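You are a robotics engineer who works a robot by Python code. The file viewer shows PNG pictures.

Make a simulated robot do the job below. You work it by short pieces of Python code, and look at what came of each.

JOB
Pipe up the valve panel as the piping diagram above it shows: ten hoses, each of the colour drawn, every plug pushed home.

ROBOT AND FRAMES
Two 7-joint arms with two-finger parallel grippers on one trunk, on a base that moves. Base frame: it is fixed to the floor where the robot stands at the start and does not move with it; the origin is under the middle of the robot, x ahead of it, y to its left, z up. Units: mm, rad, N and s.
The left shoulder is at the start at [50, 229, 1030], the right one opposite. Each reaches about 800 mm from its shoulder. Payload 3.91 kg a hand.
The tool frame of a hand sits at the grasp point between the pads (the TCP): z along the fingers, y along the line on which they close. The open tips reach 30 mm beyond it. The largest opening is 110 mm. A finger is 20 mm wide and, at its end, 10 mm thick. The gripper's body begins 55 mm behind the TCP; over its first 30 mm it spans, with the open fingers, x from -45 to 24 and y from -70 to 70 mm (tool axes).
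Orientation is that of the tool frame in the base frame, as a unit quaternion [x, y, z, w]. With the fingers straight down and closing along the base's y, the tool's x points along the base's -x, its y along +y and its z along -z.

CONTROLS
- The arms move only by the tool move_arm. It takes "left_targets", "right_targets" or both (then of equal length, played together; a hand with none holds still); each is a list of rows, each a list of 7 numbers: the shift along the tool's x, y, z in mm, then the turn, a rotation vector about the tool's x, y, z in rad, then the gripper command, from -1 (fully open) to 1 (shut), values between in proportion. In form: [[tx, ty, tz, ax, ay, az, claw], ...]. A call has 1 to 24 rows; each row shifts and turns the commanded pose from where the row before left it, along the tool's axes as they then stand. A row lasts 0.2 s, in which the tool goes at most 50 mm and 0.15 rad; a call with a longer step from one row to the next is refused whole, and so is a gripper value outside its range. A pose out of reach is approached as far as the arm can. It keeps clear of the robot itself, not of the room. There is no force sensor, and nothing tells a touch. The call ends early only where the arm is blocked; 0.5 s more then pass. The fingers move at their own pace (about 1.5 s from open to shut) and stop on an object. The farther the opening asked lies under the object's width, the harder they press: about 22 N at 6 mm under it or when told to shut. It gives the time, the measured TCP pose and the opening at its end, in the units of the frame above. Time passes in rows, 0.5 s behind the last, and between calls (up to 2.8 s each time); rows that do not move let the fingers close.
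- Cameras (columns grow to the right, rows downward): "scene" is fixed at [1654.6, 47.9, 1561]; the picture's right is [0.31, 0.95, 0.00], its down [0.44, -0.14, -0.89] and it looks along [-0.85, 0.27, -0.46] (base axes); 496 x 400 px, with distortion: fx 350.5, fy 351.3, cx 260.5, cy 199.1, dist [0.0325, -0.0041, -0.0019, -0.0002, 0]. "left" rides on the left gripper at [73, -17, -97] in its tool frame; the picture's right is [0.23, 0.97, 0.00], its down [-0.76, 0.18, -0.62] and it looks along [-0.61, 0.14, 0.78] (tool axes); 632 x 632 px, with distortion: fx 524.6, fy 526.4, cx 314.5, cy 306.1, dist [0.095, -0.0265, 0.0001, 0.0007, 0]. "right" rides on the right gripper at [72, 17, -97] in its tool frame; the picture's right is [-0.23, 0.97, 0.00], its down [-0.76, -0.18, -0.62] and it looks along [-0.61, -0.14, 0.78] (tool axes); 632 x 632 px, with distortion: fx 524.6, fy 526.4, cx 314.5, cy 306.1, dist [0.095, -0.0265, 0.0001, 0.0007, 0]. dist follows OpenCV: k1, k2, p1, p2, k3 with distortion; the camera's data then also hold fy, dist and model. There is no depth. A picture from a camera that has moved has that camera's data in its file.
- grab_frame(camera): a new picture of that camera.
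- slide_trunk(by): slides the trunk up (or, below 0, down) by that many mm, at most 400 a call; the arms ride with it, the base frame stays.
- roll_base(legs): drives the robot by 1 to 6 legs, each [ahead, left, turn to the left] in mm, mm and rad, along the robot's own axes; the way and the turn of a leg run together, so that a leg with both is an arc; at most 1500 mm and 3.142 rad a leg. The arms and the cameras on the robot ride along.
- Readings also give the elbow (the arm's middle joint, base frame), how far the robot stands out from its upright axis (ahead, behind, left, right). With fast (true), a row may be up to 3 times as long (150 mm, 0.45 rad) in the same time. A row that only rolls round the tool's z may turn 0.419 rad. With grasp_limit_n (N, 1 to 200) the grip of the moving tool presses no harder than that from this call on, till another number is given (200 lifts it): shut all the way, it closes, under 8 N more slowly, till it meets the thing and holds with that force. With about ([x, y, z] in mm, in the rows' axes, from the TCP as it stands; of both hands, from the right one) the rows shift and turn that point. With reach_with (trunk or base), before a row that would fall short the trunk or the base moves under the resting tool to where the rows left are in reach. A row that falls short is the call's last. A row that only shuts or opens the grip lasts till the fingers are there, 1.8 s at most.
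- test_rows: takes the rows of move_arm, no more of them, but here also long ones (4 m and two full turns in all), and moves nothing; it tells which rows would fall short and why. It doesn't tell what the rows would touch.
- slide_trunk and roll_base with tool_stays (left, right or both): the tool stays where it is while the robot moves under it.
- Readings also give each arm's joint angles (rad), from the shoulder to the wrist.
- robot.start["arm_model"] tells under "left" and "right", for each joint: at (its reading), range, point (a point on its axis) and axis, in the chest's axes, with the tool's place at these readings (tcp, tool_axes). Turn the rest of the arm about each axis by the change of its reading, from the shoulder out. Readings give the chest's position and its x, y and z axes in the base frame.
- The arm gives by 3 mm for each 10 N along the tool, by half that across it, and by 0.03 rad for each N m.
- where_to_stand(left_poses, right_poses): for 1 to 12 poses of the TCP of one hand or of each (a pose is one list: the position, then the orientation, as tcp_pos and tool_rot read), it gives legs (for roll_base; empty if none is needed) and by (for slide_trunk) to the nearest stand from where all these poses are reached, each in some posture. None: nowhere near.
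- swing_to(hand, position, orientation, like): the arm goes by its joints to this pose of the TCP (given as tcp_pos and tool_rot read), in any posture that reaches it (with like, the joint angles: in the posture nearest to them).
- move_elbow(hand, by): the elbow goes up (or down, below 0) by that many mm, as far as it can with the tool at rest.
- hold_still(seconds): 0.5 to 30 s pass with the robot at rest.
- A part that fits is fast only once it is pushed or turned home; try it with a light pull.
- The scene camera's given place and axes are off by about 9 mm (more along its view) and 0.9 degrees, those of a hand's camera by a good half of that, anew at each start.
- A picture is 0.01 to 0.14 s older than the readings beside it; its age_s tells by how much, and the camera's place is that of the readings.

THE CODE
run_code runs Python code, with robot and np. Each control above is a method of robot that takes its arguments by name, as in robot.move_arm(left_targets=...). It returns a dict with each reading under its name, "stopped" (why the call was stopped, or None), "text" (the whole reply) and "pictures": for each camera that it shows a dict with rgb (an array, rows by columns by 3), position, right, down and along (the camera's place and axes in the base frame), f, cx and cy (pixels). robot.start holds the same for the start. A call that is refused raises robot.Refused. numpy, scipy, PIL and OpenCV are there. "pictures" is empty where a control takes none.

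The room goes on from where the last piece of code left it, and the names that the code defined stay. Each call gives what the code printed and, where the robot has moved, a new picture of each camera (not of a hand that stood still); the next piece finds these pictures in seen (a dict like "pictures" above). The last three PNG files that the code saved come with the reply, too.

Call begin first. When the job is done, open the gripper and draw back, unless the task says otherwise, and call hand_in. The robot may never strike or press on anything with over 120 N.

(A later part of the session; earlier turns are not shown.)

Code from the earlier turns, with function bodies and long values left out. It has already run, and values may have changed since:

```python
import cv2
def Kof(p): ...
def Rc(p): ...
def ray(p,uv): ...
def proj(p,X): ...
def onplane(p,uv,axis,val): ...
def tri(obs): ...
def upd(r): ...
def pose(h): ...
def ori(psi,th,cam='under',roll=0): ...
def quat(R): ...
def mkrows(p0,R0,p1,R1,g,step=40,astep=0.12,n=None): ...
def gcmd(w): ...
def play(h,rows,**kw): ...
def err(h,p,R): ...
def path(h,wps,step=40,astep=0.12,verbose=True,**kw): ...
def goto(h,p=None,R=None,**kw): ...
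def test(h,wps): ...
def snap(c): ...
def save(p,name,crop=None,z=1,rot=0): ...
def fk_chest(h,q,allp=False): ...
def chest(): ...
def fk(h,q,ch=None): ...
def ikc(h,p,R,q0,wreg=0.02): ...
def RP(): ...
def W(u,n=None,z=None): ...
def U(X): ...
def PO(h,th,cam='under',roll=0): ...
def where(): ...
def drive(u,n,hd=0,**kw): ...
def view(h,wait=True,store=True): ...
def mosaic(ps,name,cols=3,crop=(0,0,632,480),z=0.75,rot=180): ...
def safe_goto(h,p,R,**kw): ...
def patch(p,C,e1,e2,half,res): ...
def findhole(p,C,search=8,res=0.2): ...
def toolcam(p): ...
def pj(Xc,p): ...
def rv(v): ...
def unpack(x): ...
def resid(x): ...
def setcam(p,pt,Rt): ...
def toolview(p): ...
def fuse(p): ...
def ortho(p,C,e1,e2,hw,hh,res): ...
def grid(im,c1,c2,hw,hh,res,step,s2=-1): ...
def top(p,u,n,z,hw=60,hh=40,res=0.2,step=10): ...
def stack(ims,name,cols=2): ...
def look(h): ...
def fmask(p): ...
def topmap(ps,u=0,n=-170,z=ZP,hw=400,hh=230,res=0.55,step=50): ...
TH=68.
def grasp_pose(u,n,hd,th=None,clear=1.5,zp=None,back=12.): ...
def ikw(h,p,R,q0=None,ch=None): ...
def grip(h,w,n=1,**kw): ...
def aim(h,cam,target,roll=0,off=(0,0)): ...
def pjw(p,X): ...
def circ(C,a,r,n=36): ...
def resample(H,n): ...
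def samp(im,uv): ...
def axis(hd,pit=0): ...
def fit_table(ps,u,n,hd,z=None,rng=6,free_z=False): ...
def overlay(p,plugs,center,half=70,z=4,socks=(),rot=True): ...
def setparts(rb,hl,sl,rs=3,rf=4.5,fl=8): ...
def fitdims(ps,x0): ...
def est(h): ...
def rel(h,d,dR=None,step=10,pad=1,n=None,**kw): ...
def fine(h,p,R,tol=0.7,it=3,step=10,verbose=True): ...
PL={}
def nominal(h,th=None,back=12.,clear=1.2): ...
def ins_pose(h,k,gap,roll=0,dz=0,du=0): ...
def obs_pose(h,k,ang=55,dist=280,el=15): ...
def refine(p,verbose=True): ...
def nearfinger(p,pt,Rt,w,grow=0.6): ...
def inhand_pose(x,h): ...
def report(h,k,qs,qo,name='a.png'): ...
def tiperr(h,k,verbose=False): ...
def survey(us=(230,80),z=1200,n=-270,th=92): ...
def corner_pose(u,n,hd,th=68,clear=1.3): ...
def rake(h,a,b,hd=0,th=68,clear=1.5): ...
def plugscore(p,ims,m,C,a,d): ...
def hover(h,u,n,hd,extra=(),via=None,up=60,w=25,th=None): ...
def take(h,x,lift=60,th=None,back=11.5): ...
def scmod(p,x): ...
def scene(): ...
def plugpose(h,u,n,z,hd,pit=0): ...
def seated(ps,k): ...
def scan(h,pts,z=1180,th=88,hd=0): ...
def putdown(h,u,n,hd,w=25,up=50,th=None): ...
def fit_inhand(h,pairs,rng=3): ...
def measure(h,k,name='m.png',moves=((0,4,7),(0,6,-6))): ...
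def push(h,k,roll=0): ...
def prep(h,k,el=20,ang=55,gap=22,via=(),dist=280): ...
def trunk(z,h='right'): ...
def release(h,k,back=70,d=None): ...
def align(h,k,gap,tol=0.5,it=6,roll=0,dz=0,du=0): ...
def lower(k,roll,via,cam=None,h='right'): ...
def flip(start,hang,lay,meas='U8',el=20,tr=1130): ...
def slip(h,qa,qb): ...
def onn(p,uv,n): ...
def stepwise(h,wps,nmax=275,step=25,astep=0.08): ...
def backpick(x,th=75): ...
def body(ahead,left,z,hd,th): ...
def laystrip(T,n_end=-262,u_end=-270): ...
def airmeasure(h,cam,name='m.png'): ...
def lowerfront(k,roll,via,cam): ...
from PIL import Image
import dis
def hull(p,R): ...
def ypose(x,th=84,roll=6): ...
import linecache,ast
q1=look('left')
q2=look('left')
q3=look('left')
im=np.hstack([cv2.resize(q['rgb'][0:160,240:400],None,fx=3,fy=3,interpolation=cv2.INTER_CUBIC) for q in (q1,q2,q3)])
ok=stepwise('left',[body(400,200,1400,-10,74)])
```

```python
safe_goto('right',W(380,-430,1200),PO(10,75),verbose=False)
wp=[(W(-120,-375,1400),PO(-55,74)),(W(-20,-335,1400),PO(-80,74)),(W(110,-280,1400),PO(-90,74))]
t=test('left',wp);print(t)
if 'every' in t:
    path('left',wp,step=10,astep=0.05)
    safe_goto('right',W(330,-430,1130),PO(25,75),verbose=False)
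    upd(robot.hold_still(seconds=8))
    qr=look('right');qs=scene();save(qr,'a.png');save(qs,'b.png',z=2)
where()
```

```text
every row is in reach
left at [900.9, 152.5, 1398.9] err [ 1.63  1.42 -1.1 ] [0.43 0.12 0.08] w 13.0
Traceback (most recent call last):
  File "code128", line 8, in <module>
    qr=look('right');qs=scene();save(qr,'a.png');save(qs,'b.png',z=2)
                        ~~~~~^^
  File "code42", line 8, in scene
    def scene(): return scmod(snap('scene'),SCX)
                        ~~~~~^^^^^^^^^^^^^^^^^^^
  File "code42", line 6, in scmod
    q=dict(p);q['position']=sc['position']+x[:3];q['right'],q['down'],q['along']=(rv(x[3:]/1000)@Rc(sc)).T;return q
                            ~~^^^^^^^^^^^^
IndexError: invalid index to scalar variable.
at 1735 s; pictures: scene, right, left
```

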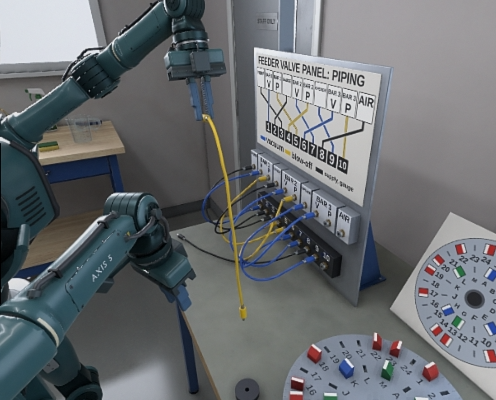

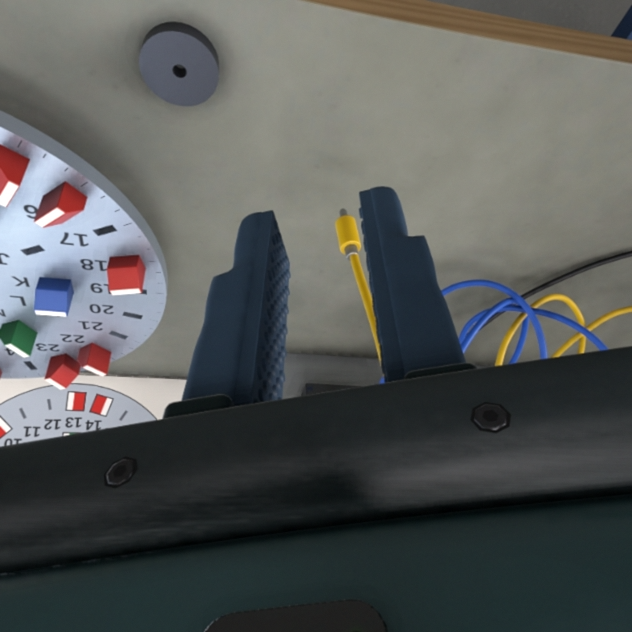

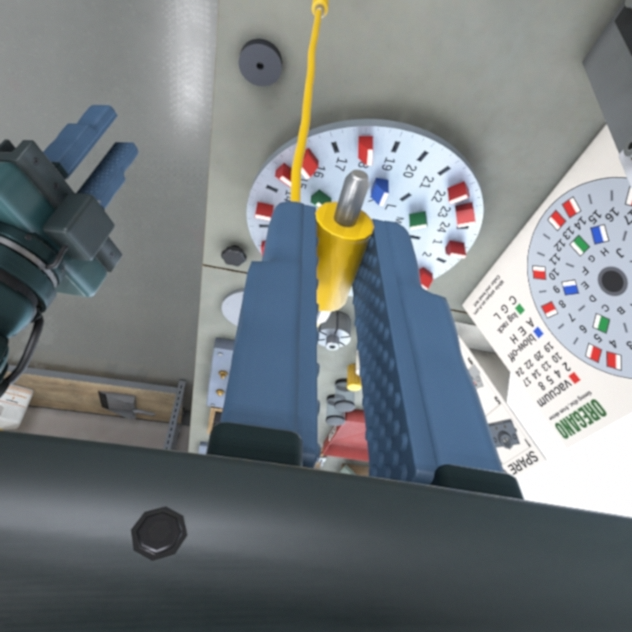

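```python
import re,types,builtins
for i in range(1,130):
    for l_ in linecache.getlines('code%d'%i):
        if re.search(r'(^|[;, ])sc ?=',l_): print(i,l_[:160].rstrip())
def gnames(co):
    out={ins.argval for ins in dis.get_instructions(co) if ins.opname=='LOAD_GLOBAL'}
    for k_ in co.co_consts:
        if isinstance(k_,types.CodeType): out|=gnames(k_)
    return out
GN={}
for k_,v_ in list(globals().items()):
    if isinstance(v_,types.FunctionType) and v_.__code__.co_filename.startswith(('code','<string')):
        for n_ in gnames(v_.__code__):
            if n_ in globals() and not callable(globals()[n_]) and not isinstance(globals()[n_],types.ModuleType): GN.setdefault(n_,[]).append(k_)
print({k_:v_[:4] for k_,v_ in GN.items()})
```

```text
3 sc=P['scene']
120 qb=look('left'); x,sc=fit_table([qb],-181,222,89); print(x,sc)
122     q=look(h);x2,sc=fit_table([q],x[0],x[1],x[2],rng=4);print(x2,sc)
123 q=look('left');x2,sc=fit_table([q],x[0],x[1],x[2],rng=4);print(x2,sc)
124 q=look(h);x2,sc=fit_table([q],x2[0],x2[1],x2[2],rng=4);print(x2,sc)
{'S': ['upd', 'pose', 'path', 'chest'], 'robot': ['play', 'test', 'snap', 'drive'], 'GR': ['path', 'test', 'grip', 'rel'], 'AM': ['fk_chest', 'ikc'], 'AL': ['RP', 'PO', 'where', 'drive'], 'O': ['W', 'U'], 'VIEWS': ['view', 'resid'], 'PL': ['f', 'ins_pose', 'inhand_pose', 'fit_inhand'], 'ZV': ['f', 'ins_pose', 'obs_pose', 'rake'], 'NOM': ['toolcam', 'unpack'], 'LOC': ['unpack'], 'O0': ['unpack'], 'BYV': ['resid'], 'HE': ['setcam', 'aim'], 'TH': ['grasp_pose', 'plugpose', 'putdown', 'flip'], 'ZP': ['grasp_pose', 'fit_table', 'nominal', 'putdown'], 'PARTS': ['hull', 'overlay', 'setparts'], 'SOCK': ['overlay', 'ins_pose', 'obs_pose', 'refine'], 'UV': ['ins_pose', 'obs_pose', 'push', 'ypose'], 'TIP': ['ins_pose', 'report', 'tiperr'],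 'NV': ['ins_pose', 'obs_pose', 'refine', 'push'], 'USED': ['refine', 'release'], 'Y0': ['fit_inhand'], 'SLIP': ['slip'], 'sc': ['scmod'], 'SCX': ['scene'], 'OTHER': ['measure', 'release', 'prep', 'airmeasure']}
at 1735 s; pictures: none, as the robot has not moved
```

```python
sc=robot.start['pictures']['scene']
qr=look('right');qs=scene()
def yblob(q,box):
    im=q['rgb'].astype(int);m=(im[...,0]>130)&(im[...,0]-im[...,2]>80)&(im[...,1]>90)
    x0,y0,x1,y1=box;mm=np.zeros_like(m);mm[y0:y1,x0:x1]=m[y0:y1,x0:x1]
    dt=cv2.distanceTransform(mm.astype(np.uint8),cv2.DIST_L2,3);ys,xs=np.nonzero(dt>0.7*dt.max());return xs.mean(),ys.mean()
a_=yblob(qr,(280,150,365,260));b_=yblob(qs,(225,300,262,330));print(a_,b_)
X_,r_=tri([(qr,a_),(qs,b_)]);print(U(X_),r_)
save(qr,'a.png',crop=None)
```

```text
code130:6: RuntimeWarning: Mean of empty slice.
  dt=cv2.distanceTransform(mm.astype(np.uint8),cv2.DIST_L2,3);ys,xs=np.nonzero(dt>0.7*dt.max());return xs.mean(),ys.mean()
numpy/_core/_methods.py:144: RuntimeWarning: invalid value encountered in scalar divide
  ret = ret.dtype.type(ret / rcount)
(np.float64(nan), np.float64(nan)) (np.float64(228.8), np.float64(302.2))
[nan nan nan] [nan, nan]
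at 1740 s; pictures: scene, a.png
```

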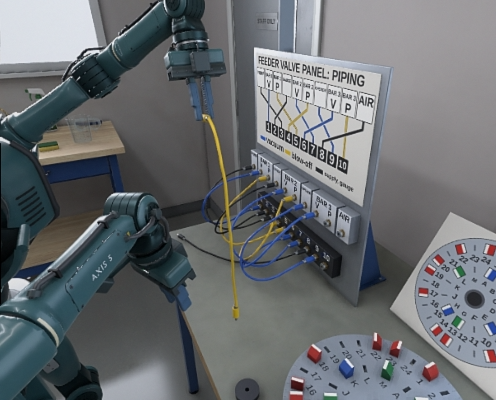

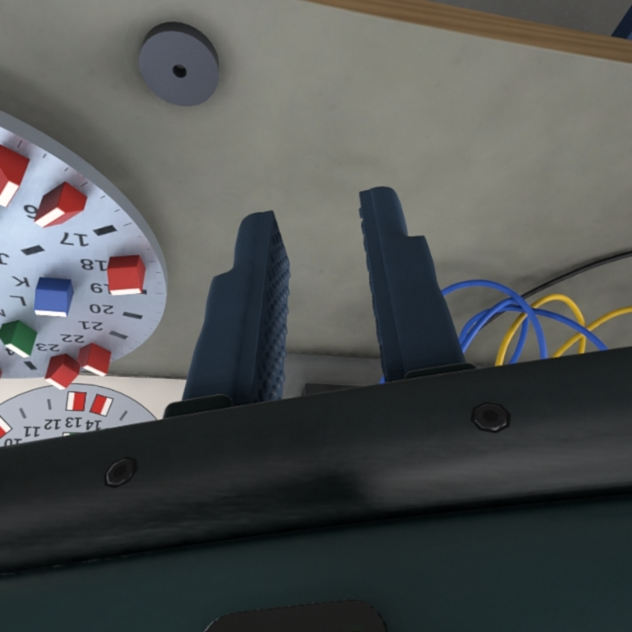

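```python
X_,r_=tri([(qr,(343,209)),(qs,(244,321))]);print(U(X_),r_)
X_,r_=tri([(qr,(365,209)),(qs,(240,321))]);print(U(X_),r_)
T=U(X_);where();print(PL['left'])
```

```text
[ 260.25 -267.96  912.63] [1.5, 1.5]
[ 244.99 -270.72  906.67] [6.3, 6.3]
chest [  30.24 -761.22 1273.6 ] hd 0.24833179618740076
left [ 112.23 -278.92 1398.8 ] elbow [-139.26 -455.34 1439.  ] [2.122, -0.14, -1.372, 0.66, 2.016, -1.829, -0.588] 13.0
right [ 328.79 -430.01 1127.1 ] elbow [ 568.47 -677.39 1280.8 ] [1.984, 1.534, -1.827, 2.41, 1.583, -1.429, 0.449] 24.2
(array([-1.6 ,  0.  , 26.91]), array([-0.99,  0.  ,  0.1 ]))
at 1740 s; pictures: none, as the robot has not moved
```

```python
safe_goto('right',W(380,-440,1200),PO(15,75),verbose=False)
path('left',[(W(105,-300,1399),PO(-90,74))],step=4,verbose=False);upd(robot.hold_still(seconds=3))
lay=[(W(105,-300,1333),PO(-90,74)),(W(35,-308,1303),PO(-88,74)),(W(-70,-320,1225),PO(-86,76)),(W(-170,-330,1110),PO(-86,78)),(W(-245,-336,975),PO(-86,82)),(W(-276,-338,905),PO(-86,84))]
t=test('left',lay);print(t)
if 'every' in t:
    path('left',lay,step=14,astep=0.06)
where()
```

```text
every row is in reach
left at [527.1, 33.0, 905.6] err [-0.27  0.45  0.6 ] [ 0.46  0.17 -0.34] w 13.0
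chest [  30.75 -761.21 1272.5 ] hd 0.24833179618740076
left [-276.19 -337.51  905.6 ] elbow [-463.7  -553.79 1230.5 ] [1.337, 1.065, -1.847, 1.737, 1.442, -1.042, -0.813] 13.0
right [ 381.24 -438.34 1201.6 ] elbow [ 569.58 -704.51 1272.5 ] [2.107, 1.625, -1.637, 2.311, 1.759, -1.689, 0.452] 24.2
at 1762 s; pictures: scene, right, left
```

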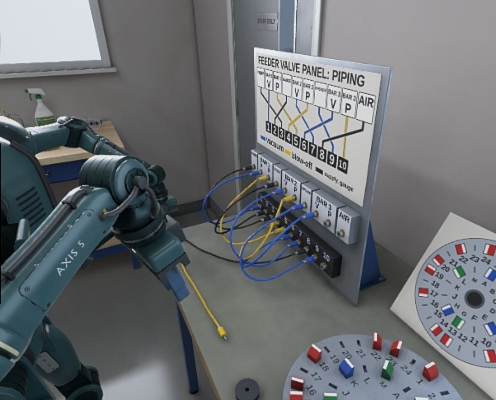

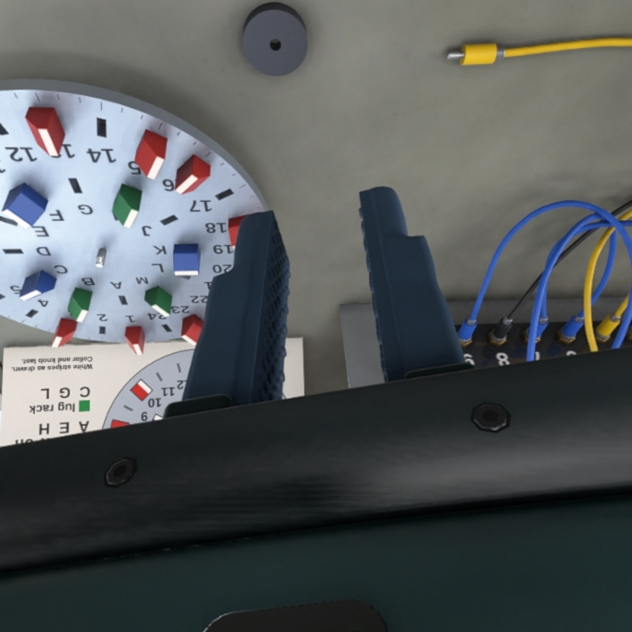

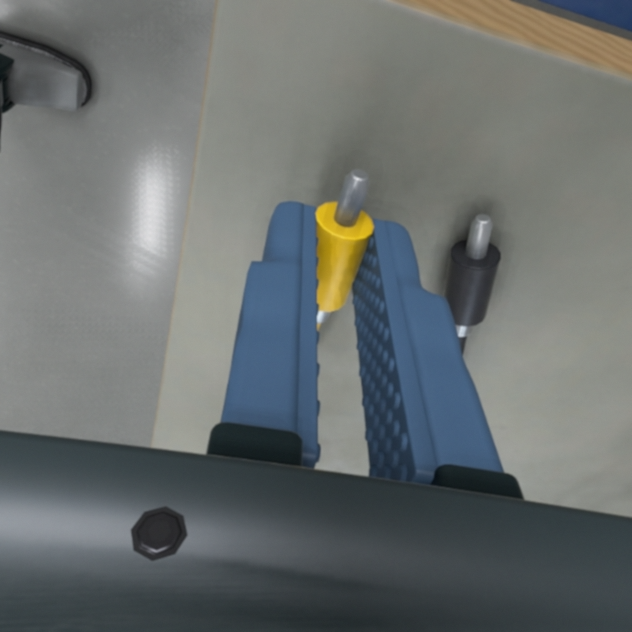

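```python
putdown('left',-270,-336,-86,th=84,up=70)
path('left',[(W(-260,-335,1080),PO(-50,78)),(W(-220,-330,1150),PO(0,75))],verbose=False)
trunk(1130,'both')
safe_goto('right',W(230,-370,1130),PO(0,80),verbose=False)
qr=look('right');ql=look('left')
save(topmap([qr,ql],40,-250,hw=400,hh=150),'map.png');where()
```

```text
chest [  30.41 -762.06 1129.5 ] hd 0.24833179618740076
left [-220.27 -330.5  1149.4 ] elbow [-442.35 -543.86 1215.  ] [2.005, 0.969, -1.428, 1.887, 1.759, -1.805, 0.942] 25.1
right [ 229.28 -369.86 1129.8 ] elbow [ 491.02 -537.93 1254.  ] [2.229, 0.897, -1.707, 2.005, 1.951, -1.674, 1.112] 24.2
at 1775 s; pictures: scene, right, left, map.png
```

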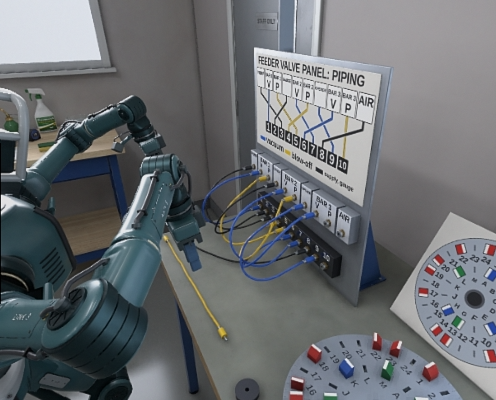

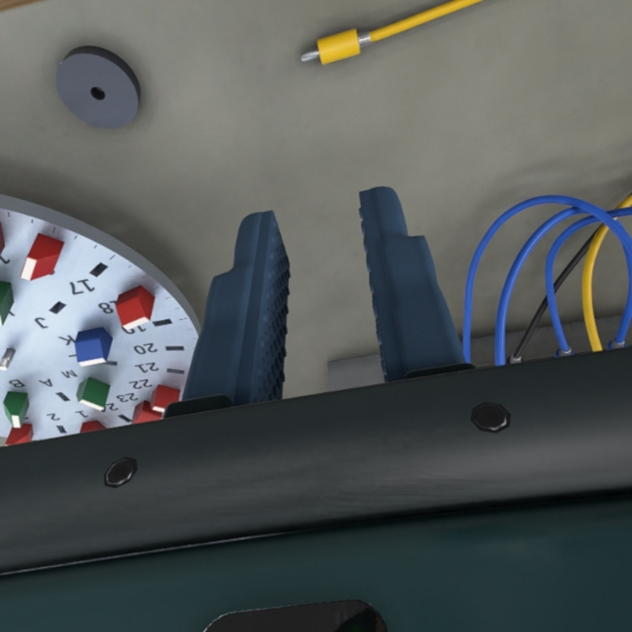

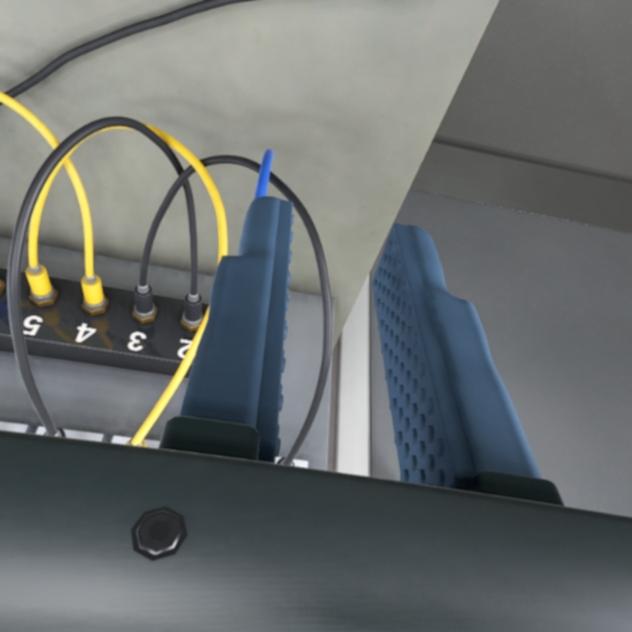

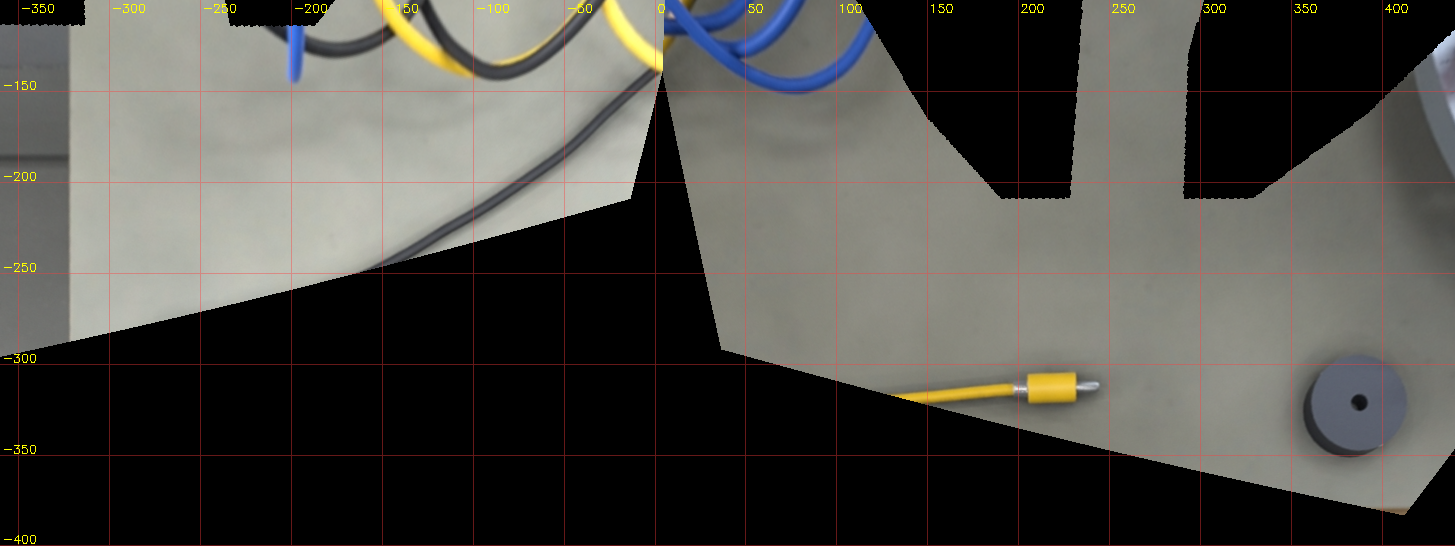

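```python
idx=[i for i in range(1,135) if any("lowerfront('L9'" in l_ for l_ in linecache.getlines('code%d'%i))]
print(idx)
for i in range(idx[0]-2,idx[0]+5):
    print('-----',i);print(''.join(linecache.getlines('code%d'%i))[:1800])
```

```text
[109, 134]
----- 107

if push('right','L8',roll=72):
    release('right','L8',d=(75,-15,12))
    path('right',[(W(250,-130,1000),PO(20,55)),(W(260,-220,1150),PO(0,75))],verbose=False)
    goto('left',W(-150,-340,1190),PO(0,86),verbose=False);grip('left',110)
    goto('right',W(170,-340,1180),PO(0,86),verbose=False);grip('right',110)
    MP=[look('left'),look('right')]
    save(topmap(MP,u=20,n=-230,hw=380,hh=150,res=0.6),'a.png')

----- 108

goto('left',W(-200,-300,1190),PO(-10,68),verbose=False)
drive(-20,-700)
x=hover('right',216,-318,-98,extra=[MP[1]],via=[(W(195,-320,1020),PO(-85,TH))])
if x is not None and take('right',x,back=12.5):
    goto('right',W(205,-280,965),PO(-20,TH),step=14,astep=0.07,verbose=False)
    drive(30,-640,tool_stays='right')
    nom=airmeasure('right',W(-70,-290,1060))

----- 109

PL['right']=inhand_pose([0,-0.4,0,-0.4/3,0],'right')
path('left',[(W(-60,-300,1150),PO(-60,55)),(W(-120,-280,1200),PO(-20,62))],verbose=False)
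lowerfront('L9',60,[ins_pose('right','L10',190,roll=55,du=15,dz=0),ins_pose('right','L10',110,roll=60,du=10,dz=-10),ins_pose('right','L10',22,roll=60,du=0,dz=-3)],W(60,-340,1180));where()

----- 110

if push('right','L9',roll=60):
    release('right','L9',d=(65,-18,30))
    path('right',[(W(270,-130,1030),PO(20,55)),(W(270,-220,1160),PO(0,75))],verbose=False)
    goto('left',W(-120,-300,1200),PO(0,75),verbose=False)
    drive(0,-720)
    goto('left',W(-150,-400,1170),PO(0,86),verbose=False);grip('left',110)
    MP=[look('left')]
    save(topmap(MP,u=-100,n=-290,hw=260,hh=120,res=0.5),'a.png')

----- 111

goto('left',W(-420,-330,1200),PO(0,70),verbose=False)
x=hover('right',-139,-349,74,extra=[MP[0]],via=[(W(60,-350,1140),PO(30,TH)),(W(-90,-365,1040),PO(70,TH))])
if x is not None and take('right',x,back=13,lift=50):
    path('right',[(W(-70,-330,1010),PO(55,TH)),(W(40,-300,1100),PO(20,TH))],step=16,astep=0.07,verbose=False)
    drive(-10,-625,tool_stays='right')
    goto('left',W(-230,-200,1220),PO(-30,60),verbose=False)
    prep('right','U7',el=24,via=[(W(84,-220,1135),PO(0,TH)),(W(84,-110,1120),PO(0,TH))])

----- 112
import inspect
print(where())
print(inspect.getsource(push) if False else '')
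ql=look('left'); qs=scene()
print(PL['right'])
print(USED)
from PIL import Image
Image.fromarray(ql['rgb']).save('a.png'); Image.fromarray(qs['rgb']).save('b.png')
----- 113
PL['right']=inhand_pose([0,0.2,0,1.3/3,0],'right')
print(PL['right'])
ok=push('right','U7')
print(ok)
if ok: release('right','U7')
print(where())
at 1775 s; pictures: none, as the robot has not moved
```

```python
goto('left',W(-200,-330,1190),PO(-10,68),verbose=False)
drive(-20,-710)
x=hover('right',218,-312,-88,extra=[qr],via=[(W(195,-320,1020),PO(-80,TH))])
if x is not None and take('right',x,back=12.5):
    goto('right',W(205,-285,965),PO(-20,TH),step=14,astep=0.07,verbose=False)
    drive(40,-640,tool_stays='right')
    nom=airmeasure('right',W(-70,-290,1060));print(nom,PL['right'])
```

```text
chest [ -20.17 -709.37 1129.4 ] hd 0.2539847964222588
left [-248.79 -279.83 1188.2 ] elbow [-488.08 -485.56 1226.7 ] [2.047, 0.937, -1.353, 1.883, 1.758, -1.782, 0.817] 25.1
right [ 180.84 -320.85 1128.8 ] elbow [ 437.87 -488.67 1254.3 ] [2.229, 0.897, -1.707, 2.005, 1.951, -1.674, 1.112] 24.2
plug [ 217.66 -313.04  -87.88  857.      0.  ] 8.09
 at grasp [-1.24  0.26 -0.56]
 width 12.8 12.8
chest [  41.78 -639.01 1129.  ] hd 0.24833179618740076
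left [-188.56 -208.19 1189.  ] elbow [-427.61 -413.75 1226.3 ] [2.047, 0.937, -1.353, 1.883, 1.758, -1.782, 0.817] 25.1
right [ 206.01 -285.29  963.9 ] elbow [ 465.79 -372.94 1240.4 ] [2.091, 0.735, -2.056, 2.421, 1.374, -1.367, 2.019] 12.8
 inhand: along 0.6 up -0.0 y 0.2 pitch 0.4 yaw -0.1 score 28.34 alts [(np.float64(28.33), np.float64(0.4)), (np.float64(28.33), np.float64(0.4)), (np.float64(28.31), np.float64(0.5))]
 finger corner behind body face by 7.0
(array([-3.62,  0.  , 27.59]), array([-0.93,  0.  ,  0.38])) (array([-4.18, -0.14, 27.84]), array([-0.93, -0.  ,  0.37]))
at 1804 s; pictures: scene, right, left, h.png, m.png
```

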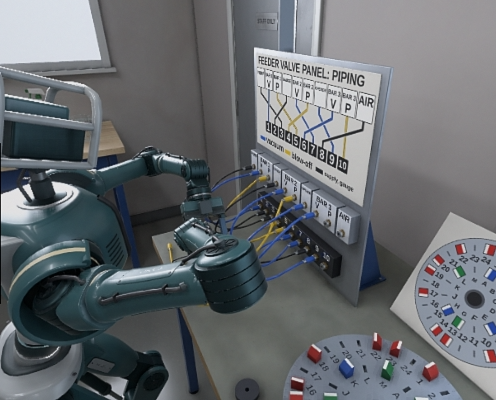

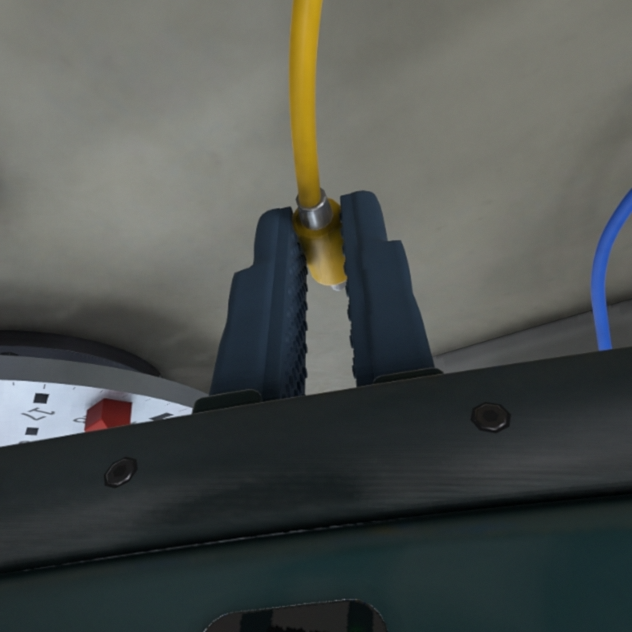

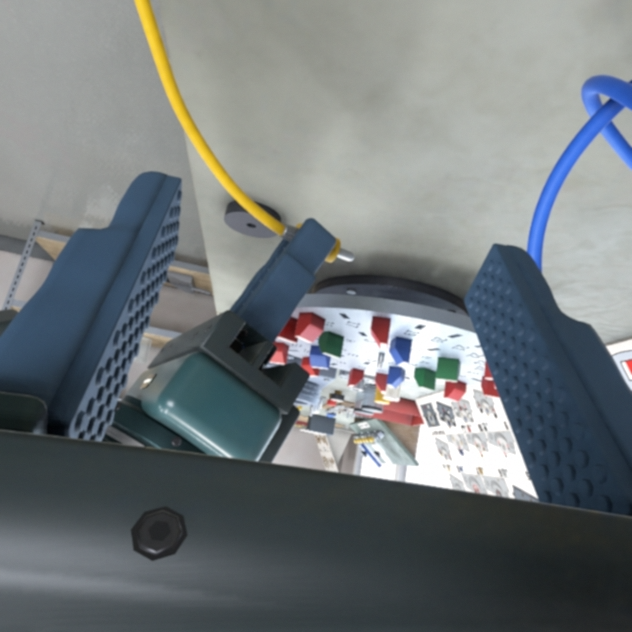

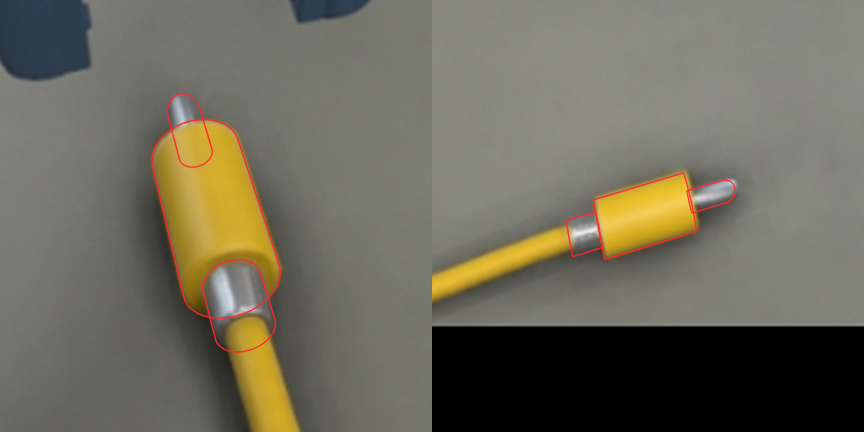

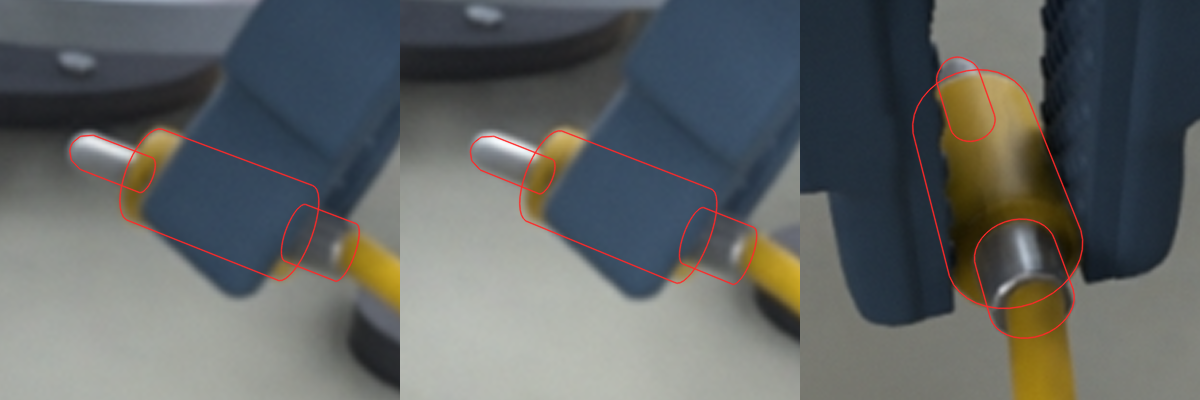

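```python
PL['right']=inhand_pose([0,0.25,0,0,0],'right')
path('left',[(W(-60,-300,1150),PO(-60,55)),(W(-120,-280,1200),PO(-20,62))],verbose=False)
lowerfront('L10',55,[ins_pose('right','L10',190,roll=50,du=25,dz=0),ins_pose('right','L10',110,roll=55,du=15,dz=-5),ins_pose('right','L10',30,roll=55,du=3,dz=0)],W(100,-340,1180));where()
```

```text
refine right no holes
 refine left ['U9', 'L10', 'U10'] [-0.61  0.11 -0.38] res 0.1015256359378327
 tip (u,n,z) from L10 [ -0.1  -16.36   0.24] axis [ 0.02 57.3   0.15]
chest [  41.39 -638.94 1127.7 ] hd 0.24833179618740076
left [ 121.9  -240.17 1125.3 ] elbow [-215.46 -301.8  1247.5 ] [1.967, 0.148, -1.419, 1.737, 1.609, -1.508, 1.272] 79.7
right [217.45 -56.   949.2 ] elbow [ 502.8  -382.74 1117.2 ] [1.541, 0.92, -1.775, 1.482, 2.471, -0.602, 0.199] 12.8
at 1817 s; pictures: scene, right, left, m.png
```

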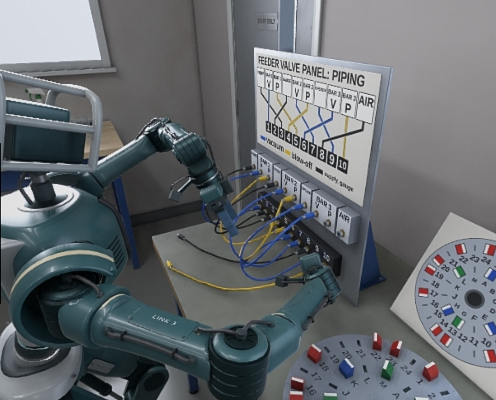

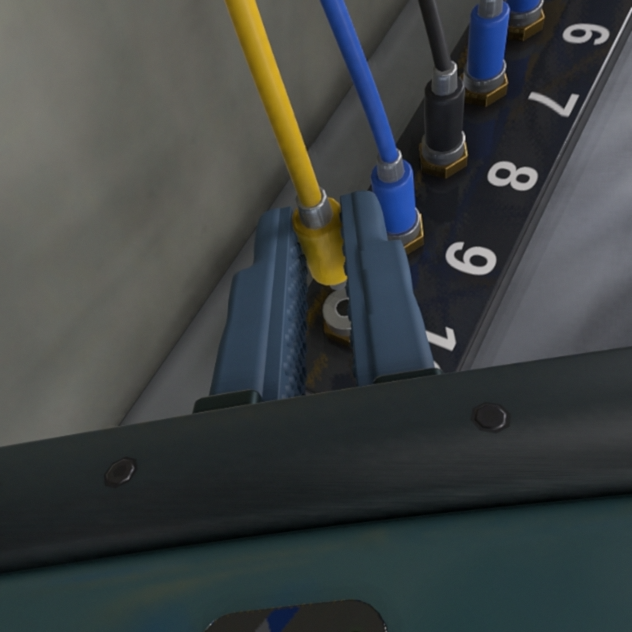

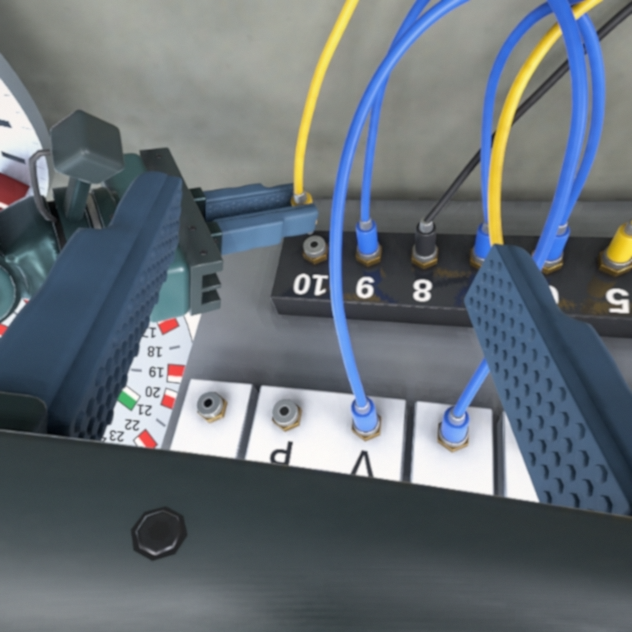

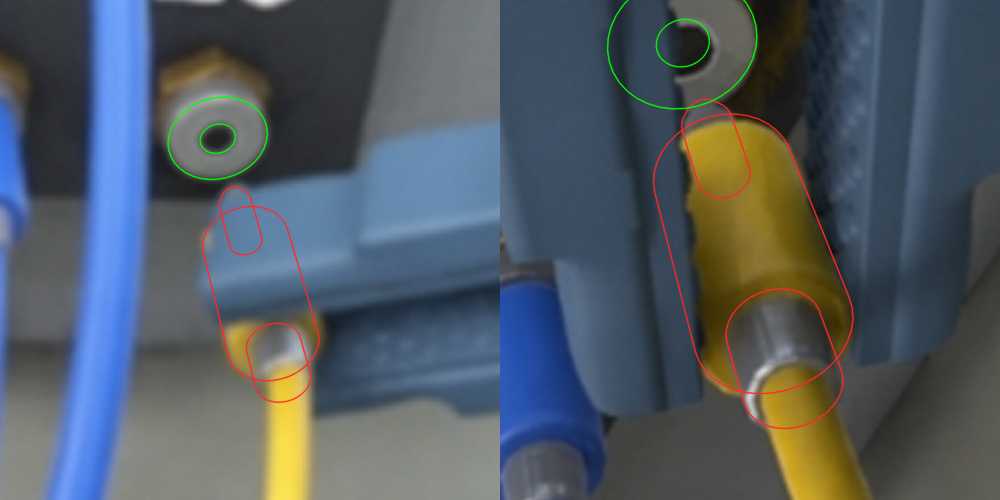

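```python
ok=push('right','L10',roll=55);print(ok)
ql=look('left');save(ql,'a.png');where()
```

```text
align [0.3, 0.5, 0.4] [-0.29 -3.09  0.3 ]
 push 5.5 [-0.03  4.02 -0.11] (0, -1, 0.99)
 push 10.5 [-0.03  7.47 -0.12] (0, -1, 0.99)
 push 14.5 [-0.45  9.81  0.19] (0, -1, 0.99)
 push 17.5 [-1.14 13.92 -0.18] (0, -1, 0.98)
 push 19.5 [-1.15 13.77  0.09] (0, -1, 0.98)
 pull 11.0 [-0.57 13.36 -0.65] (0, -1, 0.97)
True
chest [  40.45 -639.1  1136.7 ] hd 0.24833179618740076
left [ 121.08 -239.63 1125.8 ] elbow [-217.45 -303.51 1255.6 ] [1.955, 0.15, -1.431, 1.751, 1.593, -1.496, 1.283] 79.7
right [216.6  -26.59 947.6 ] elbow [ 487.09 -366.43 1106.9 ] [1.435, 0.833, -1.635, 1.312, 2.424, -0.689, 0.176] 12.8
at 1831 s; pictures: scene, right, a.png
```

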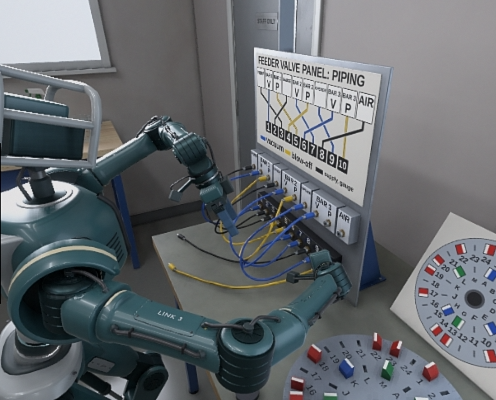

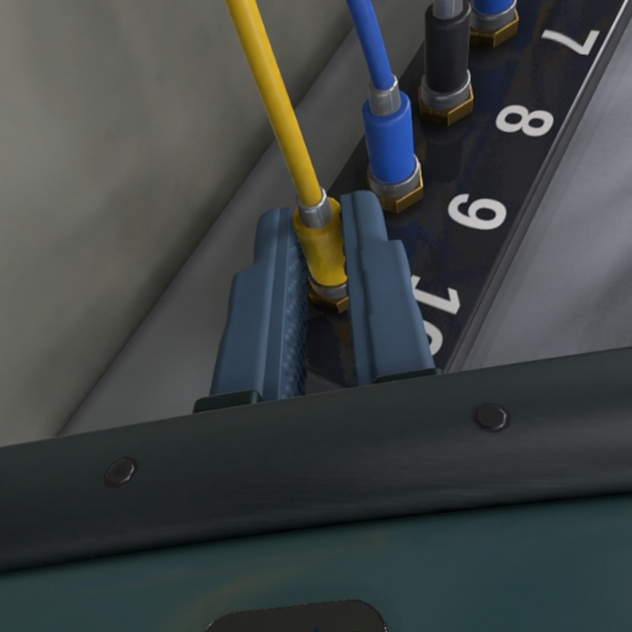

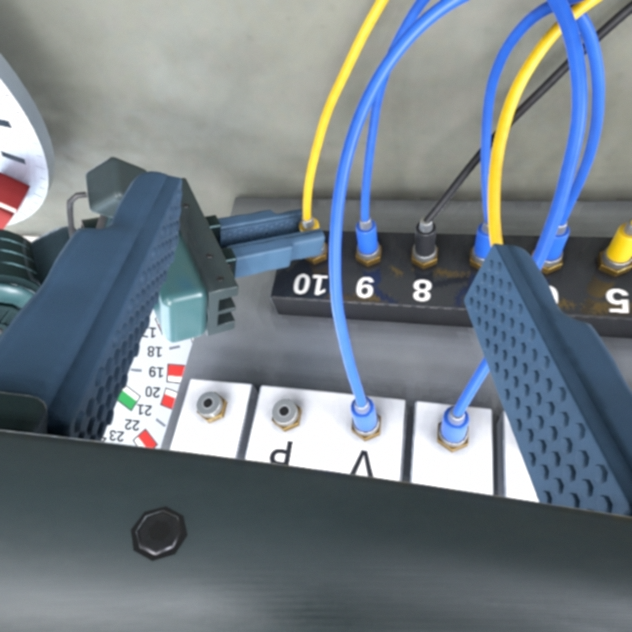

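```python
release('right','L10',d=(55,-22,36))
path('right',[(W(290,-140,1040),PO(15,55)),(W(280,-220,1160),PO(0,75))],verbose=False)
goto('left',W(-120,-300,1200),PO(0,75),verbose=False)
drive(0,-720)
goto('left',W(-150,-400,1170),PO(0,86),verbose=False);grip('left',110)
MP=[look('left')]
save(topmap(MP,u=-100,n=-290,hw=260,hh=120,res=0.5),'a.png');where()
```

```text
L10 gap to socket -2.1 0.0
left at [674.1, 100.0, 1199.7] err [-1.26  5.17 -0.3 ] [-0.07 -0.15  0.01] w 79.7
chest [  -0.53 -720.12 1130.6 ] hd 0.29448902956013967
left [-161.5 -375.7 1201.8] elbow [-432.64 -489.71 1278.4 ] [2.244, 0.782, -1.421, 2.011, 2.039, -1.826, 1.309] 79.7
right [ 239.65 -302.85 1160.2 ] elbow [ 470.17 -523.34 1254.8 ] [2.302, 0.963, -1.744, 1.918, 1.892, -1.688, 0.949] 24.0
chest [  -0.55 -720.22 1130.6 ] hd 0.29448902956013967
left [-150.4  -399.87 1169.7 ] elbow [-430.05 -479.29 1269.7 ] [2.185, 0.754, -1.44, 2.037, 2.164, -1.82, 1.381] 109.6
right [ 239.63 -302.95 1160.  ] elbow [ 470.17 -523.34 1254.8 ] [2.302, 0.963, -1.744, 1.918, 1.892, -1.688, 0.949] 24.0
at 1843 s; pictures: scene, right, left, s.png, a.png
```

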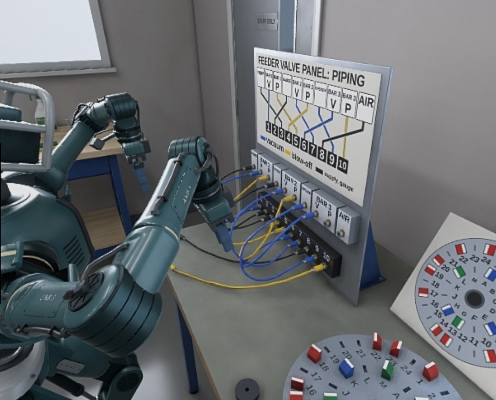

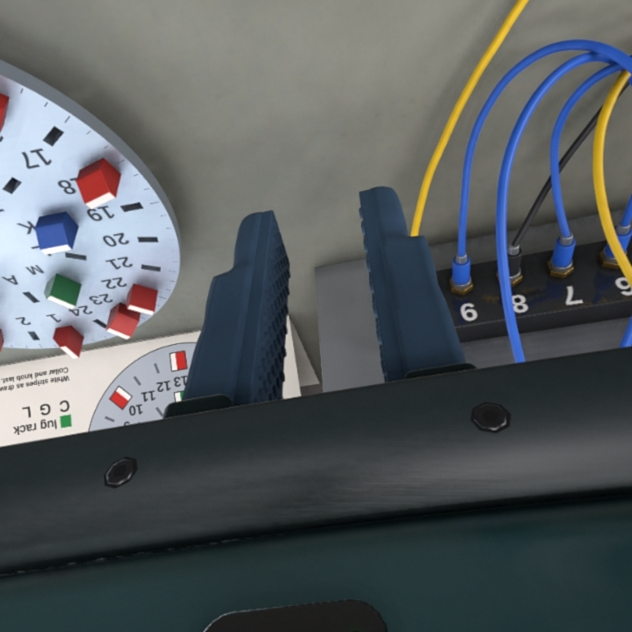

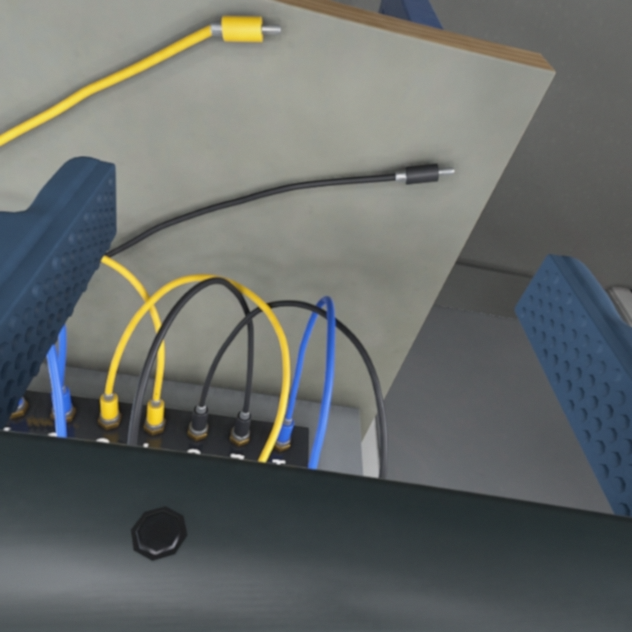

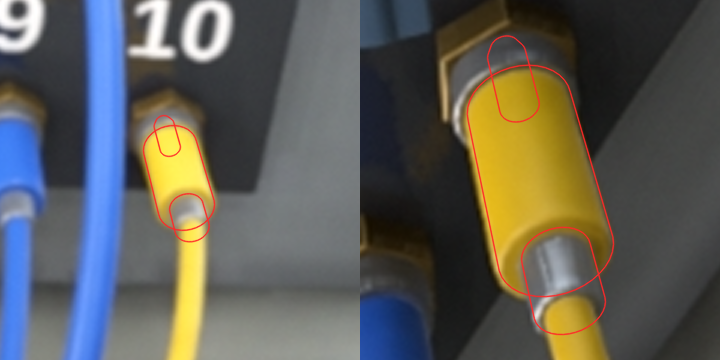

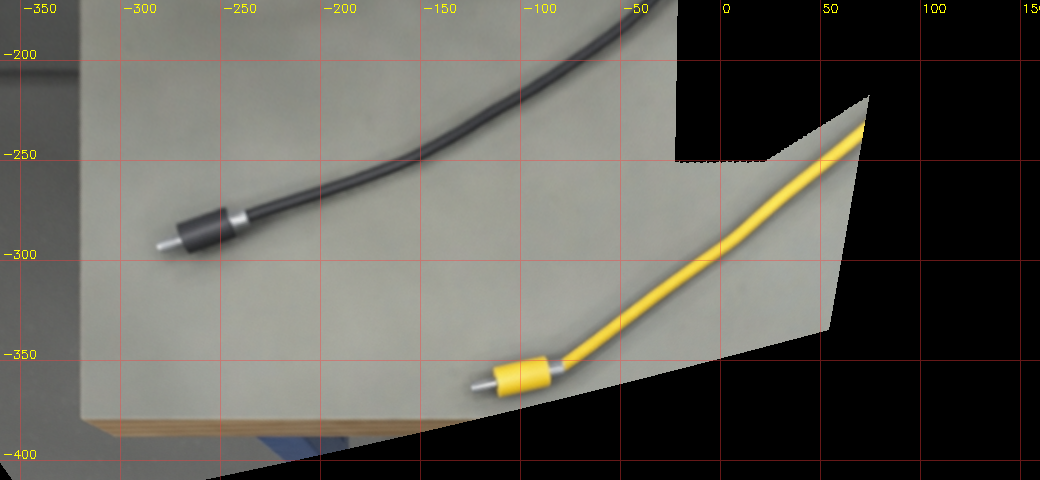

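```python
goto('left',W(-420,-330,1200),PO(0,70),verbose=False)
x=hover('right',-99,-358,102,extra=[MP[0]],via=[(W(80,-350,1140),PO(35,TH)),(W(-60,-360,1040),PO(85,TH))])
where()
```

```text
plug [ -99.22 -358.01  102.69  857.      0.  ] 7.82
chest [   0.06 -720.22 1129.  ] hd 0.29448902956013967
left [-419.03 -330.76 1197.8 ] elbow [-527.66 -601.35 1179.5 ] [2.171, 1.339, -1.422, 1.775, 1.717, -1.943, 0.463] 109.6
right [ -76.44 -353.12  942.  ] elbow [ 289.36 -365.34 1155.6 ] [1.655, 0.272, -1.695, 1.82, 1.73, -1.079, -0.265] 24.0
at 1850 s; pictures: scene, right, left, h.png
```

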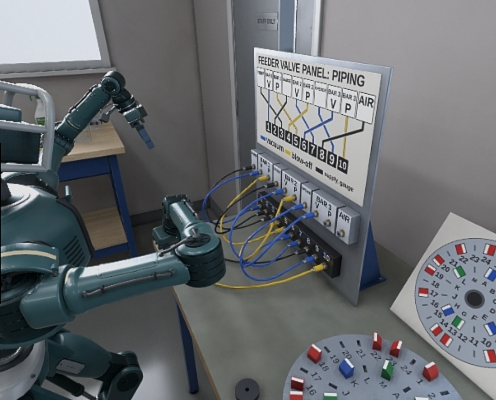

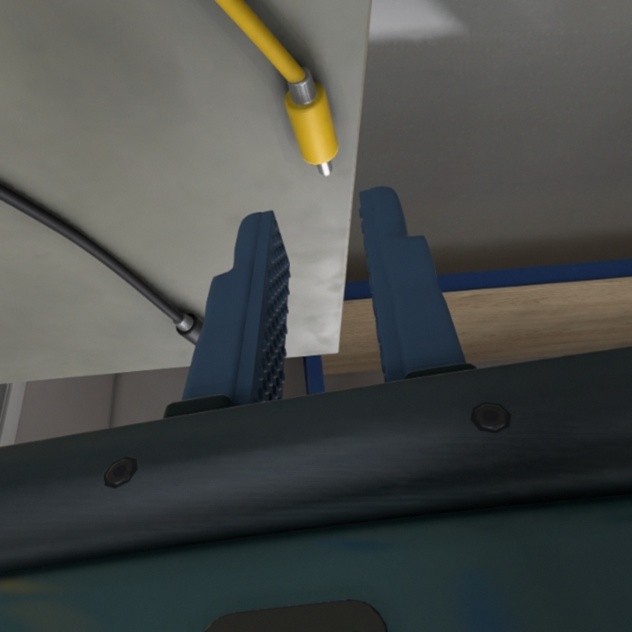

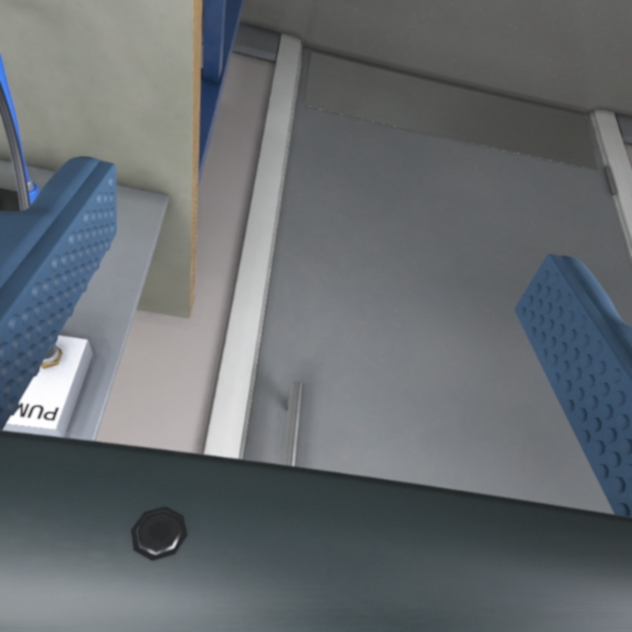

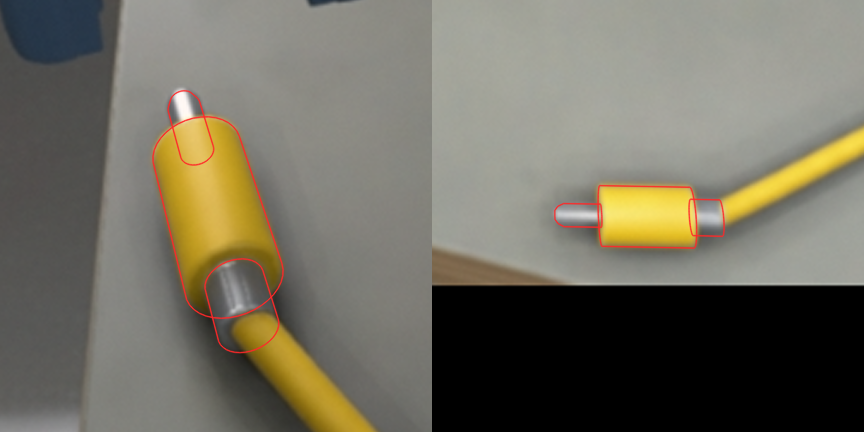

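```python
if take('right',x,back=13,lift=50):
    path('right',[(W(-30,-345,1010),PO(70,TH)),(W(100,-310,1090),PO(25,TH))],step=16,astep=0.07,verbose=False)
    drive(60,-630,tool_stays='right')
    goto('left',W(-110,-200,1220),PO(-30,60),verbose=False)
    prep('right','U9',el=24,via=[(W(196,-230,1125),PO(0,TH)),(W(196,-120,1115),PO(0,TH))])
where()
```

```text
at grasp [-0.4  -0.31 -0.96]
 width 12.9 12.9
chest [  59.64 -628.1  1126.1 ] hd 0.393392807699982
left [-360.77 -239.24 1197.5 ] elbow [-466.06 -507.33 1181.5 ] [2.176, 1.332, -1.419, 1.765, 1.719, -1.951, 0.463] 109.6
right [  99.41 -308.26 1088.9 ] elbow [ 430.82 -355.46 1290.  ] [2.218, 0.541, -1.616, 2.272, 1.81, -1.328, 1.311] 12.9
 inhand: along 1.1 up -1.1 y 0.1 pitch -1.7 yaw 0.0 score 27.16 alts [(np.float64(27.16), np.float64(-1.7)), (np.float64(27.15), np.float64(-1.5)), (np.float64(25.39), np.float64(8.9))]
 finger corner behind body face by 6.4
 tip (u,n,z) from U9 [  0.28 -11.4   -0.47] axis [ 0.14 57.28 -1.64]
chest [  60.39 -627.82 1125.2 ] hd 0.393392807699982
left [  72.64  -87.92 1156.  ] elbow [-258.49 -294.18 1205.3 ] [1.831, 0.347, -1.36, 1.339, 1.805, -1.304, -0.007] 80.1
right [ 196.09  -50.85 1100.3 ] elbow [ 415.38 -321.08 1247.8 ] [2.035, 0.496, -1.792, 1.424, 1.665, -1.408, 0.92] 12.9
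at 1878 s; pictures: scene, right, left, m.png
```

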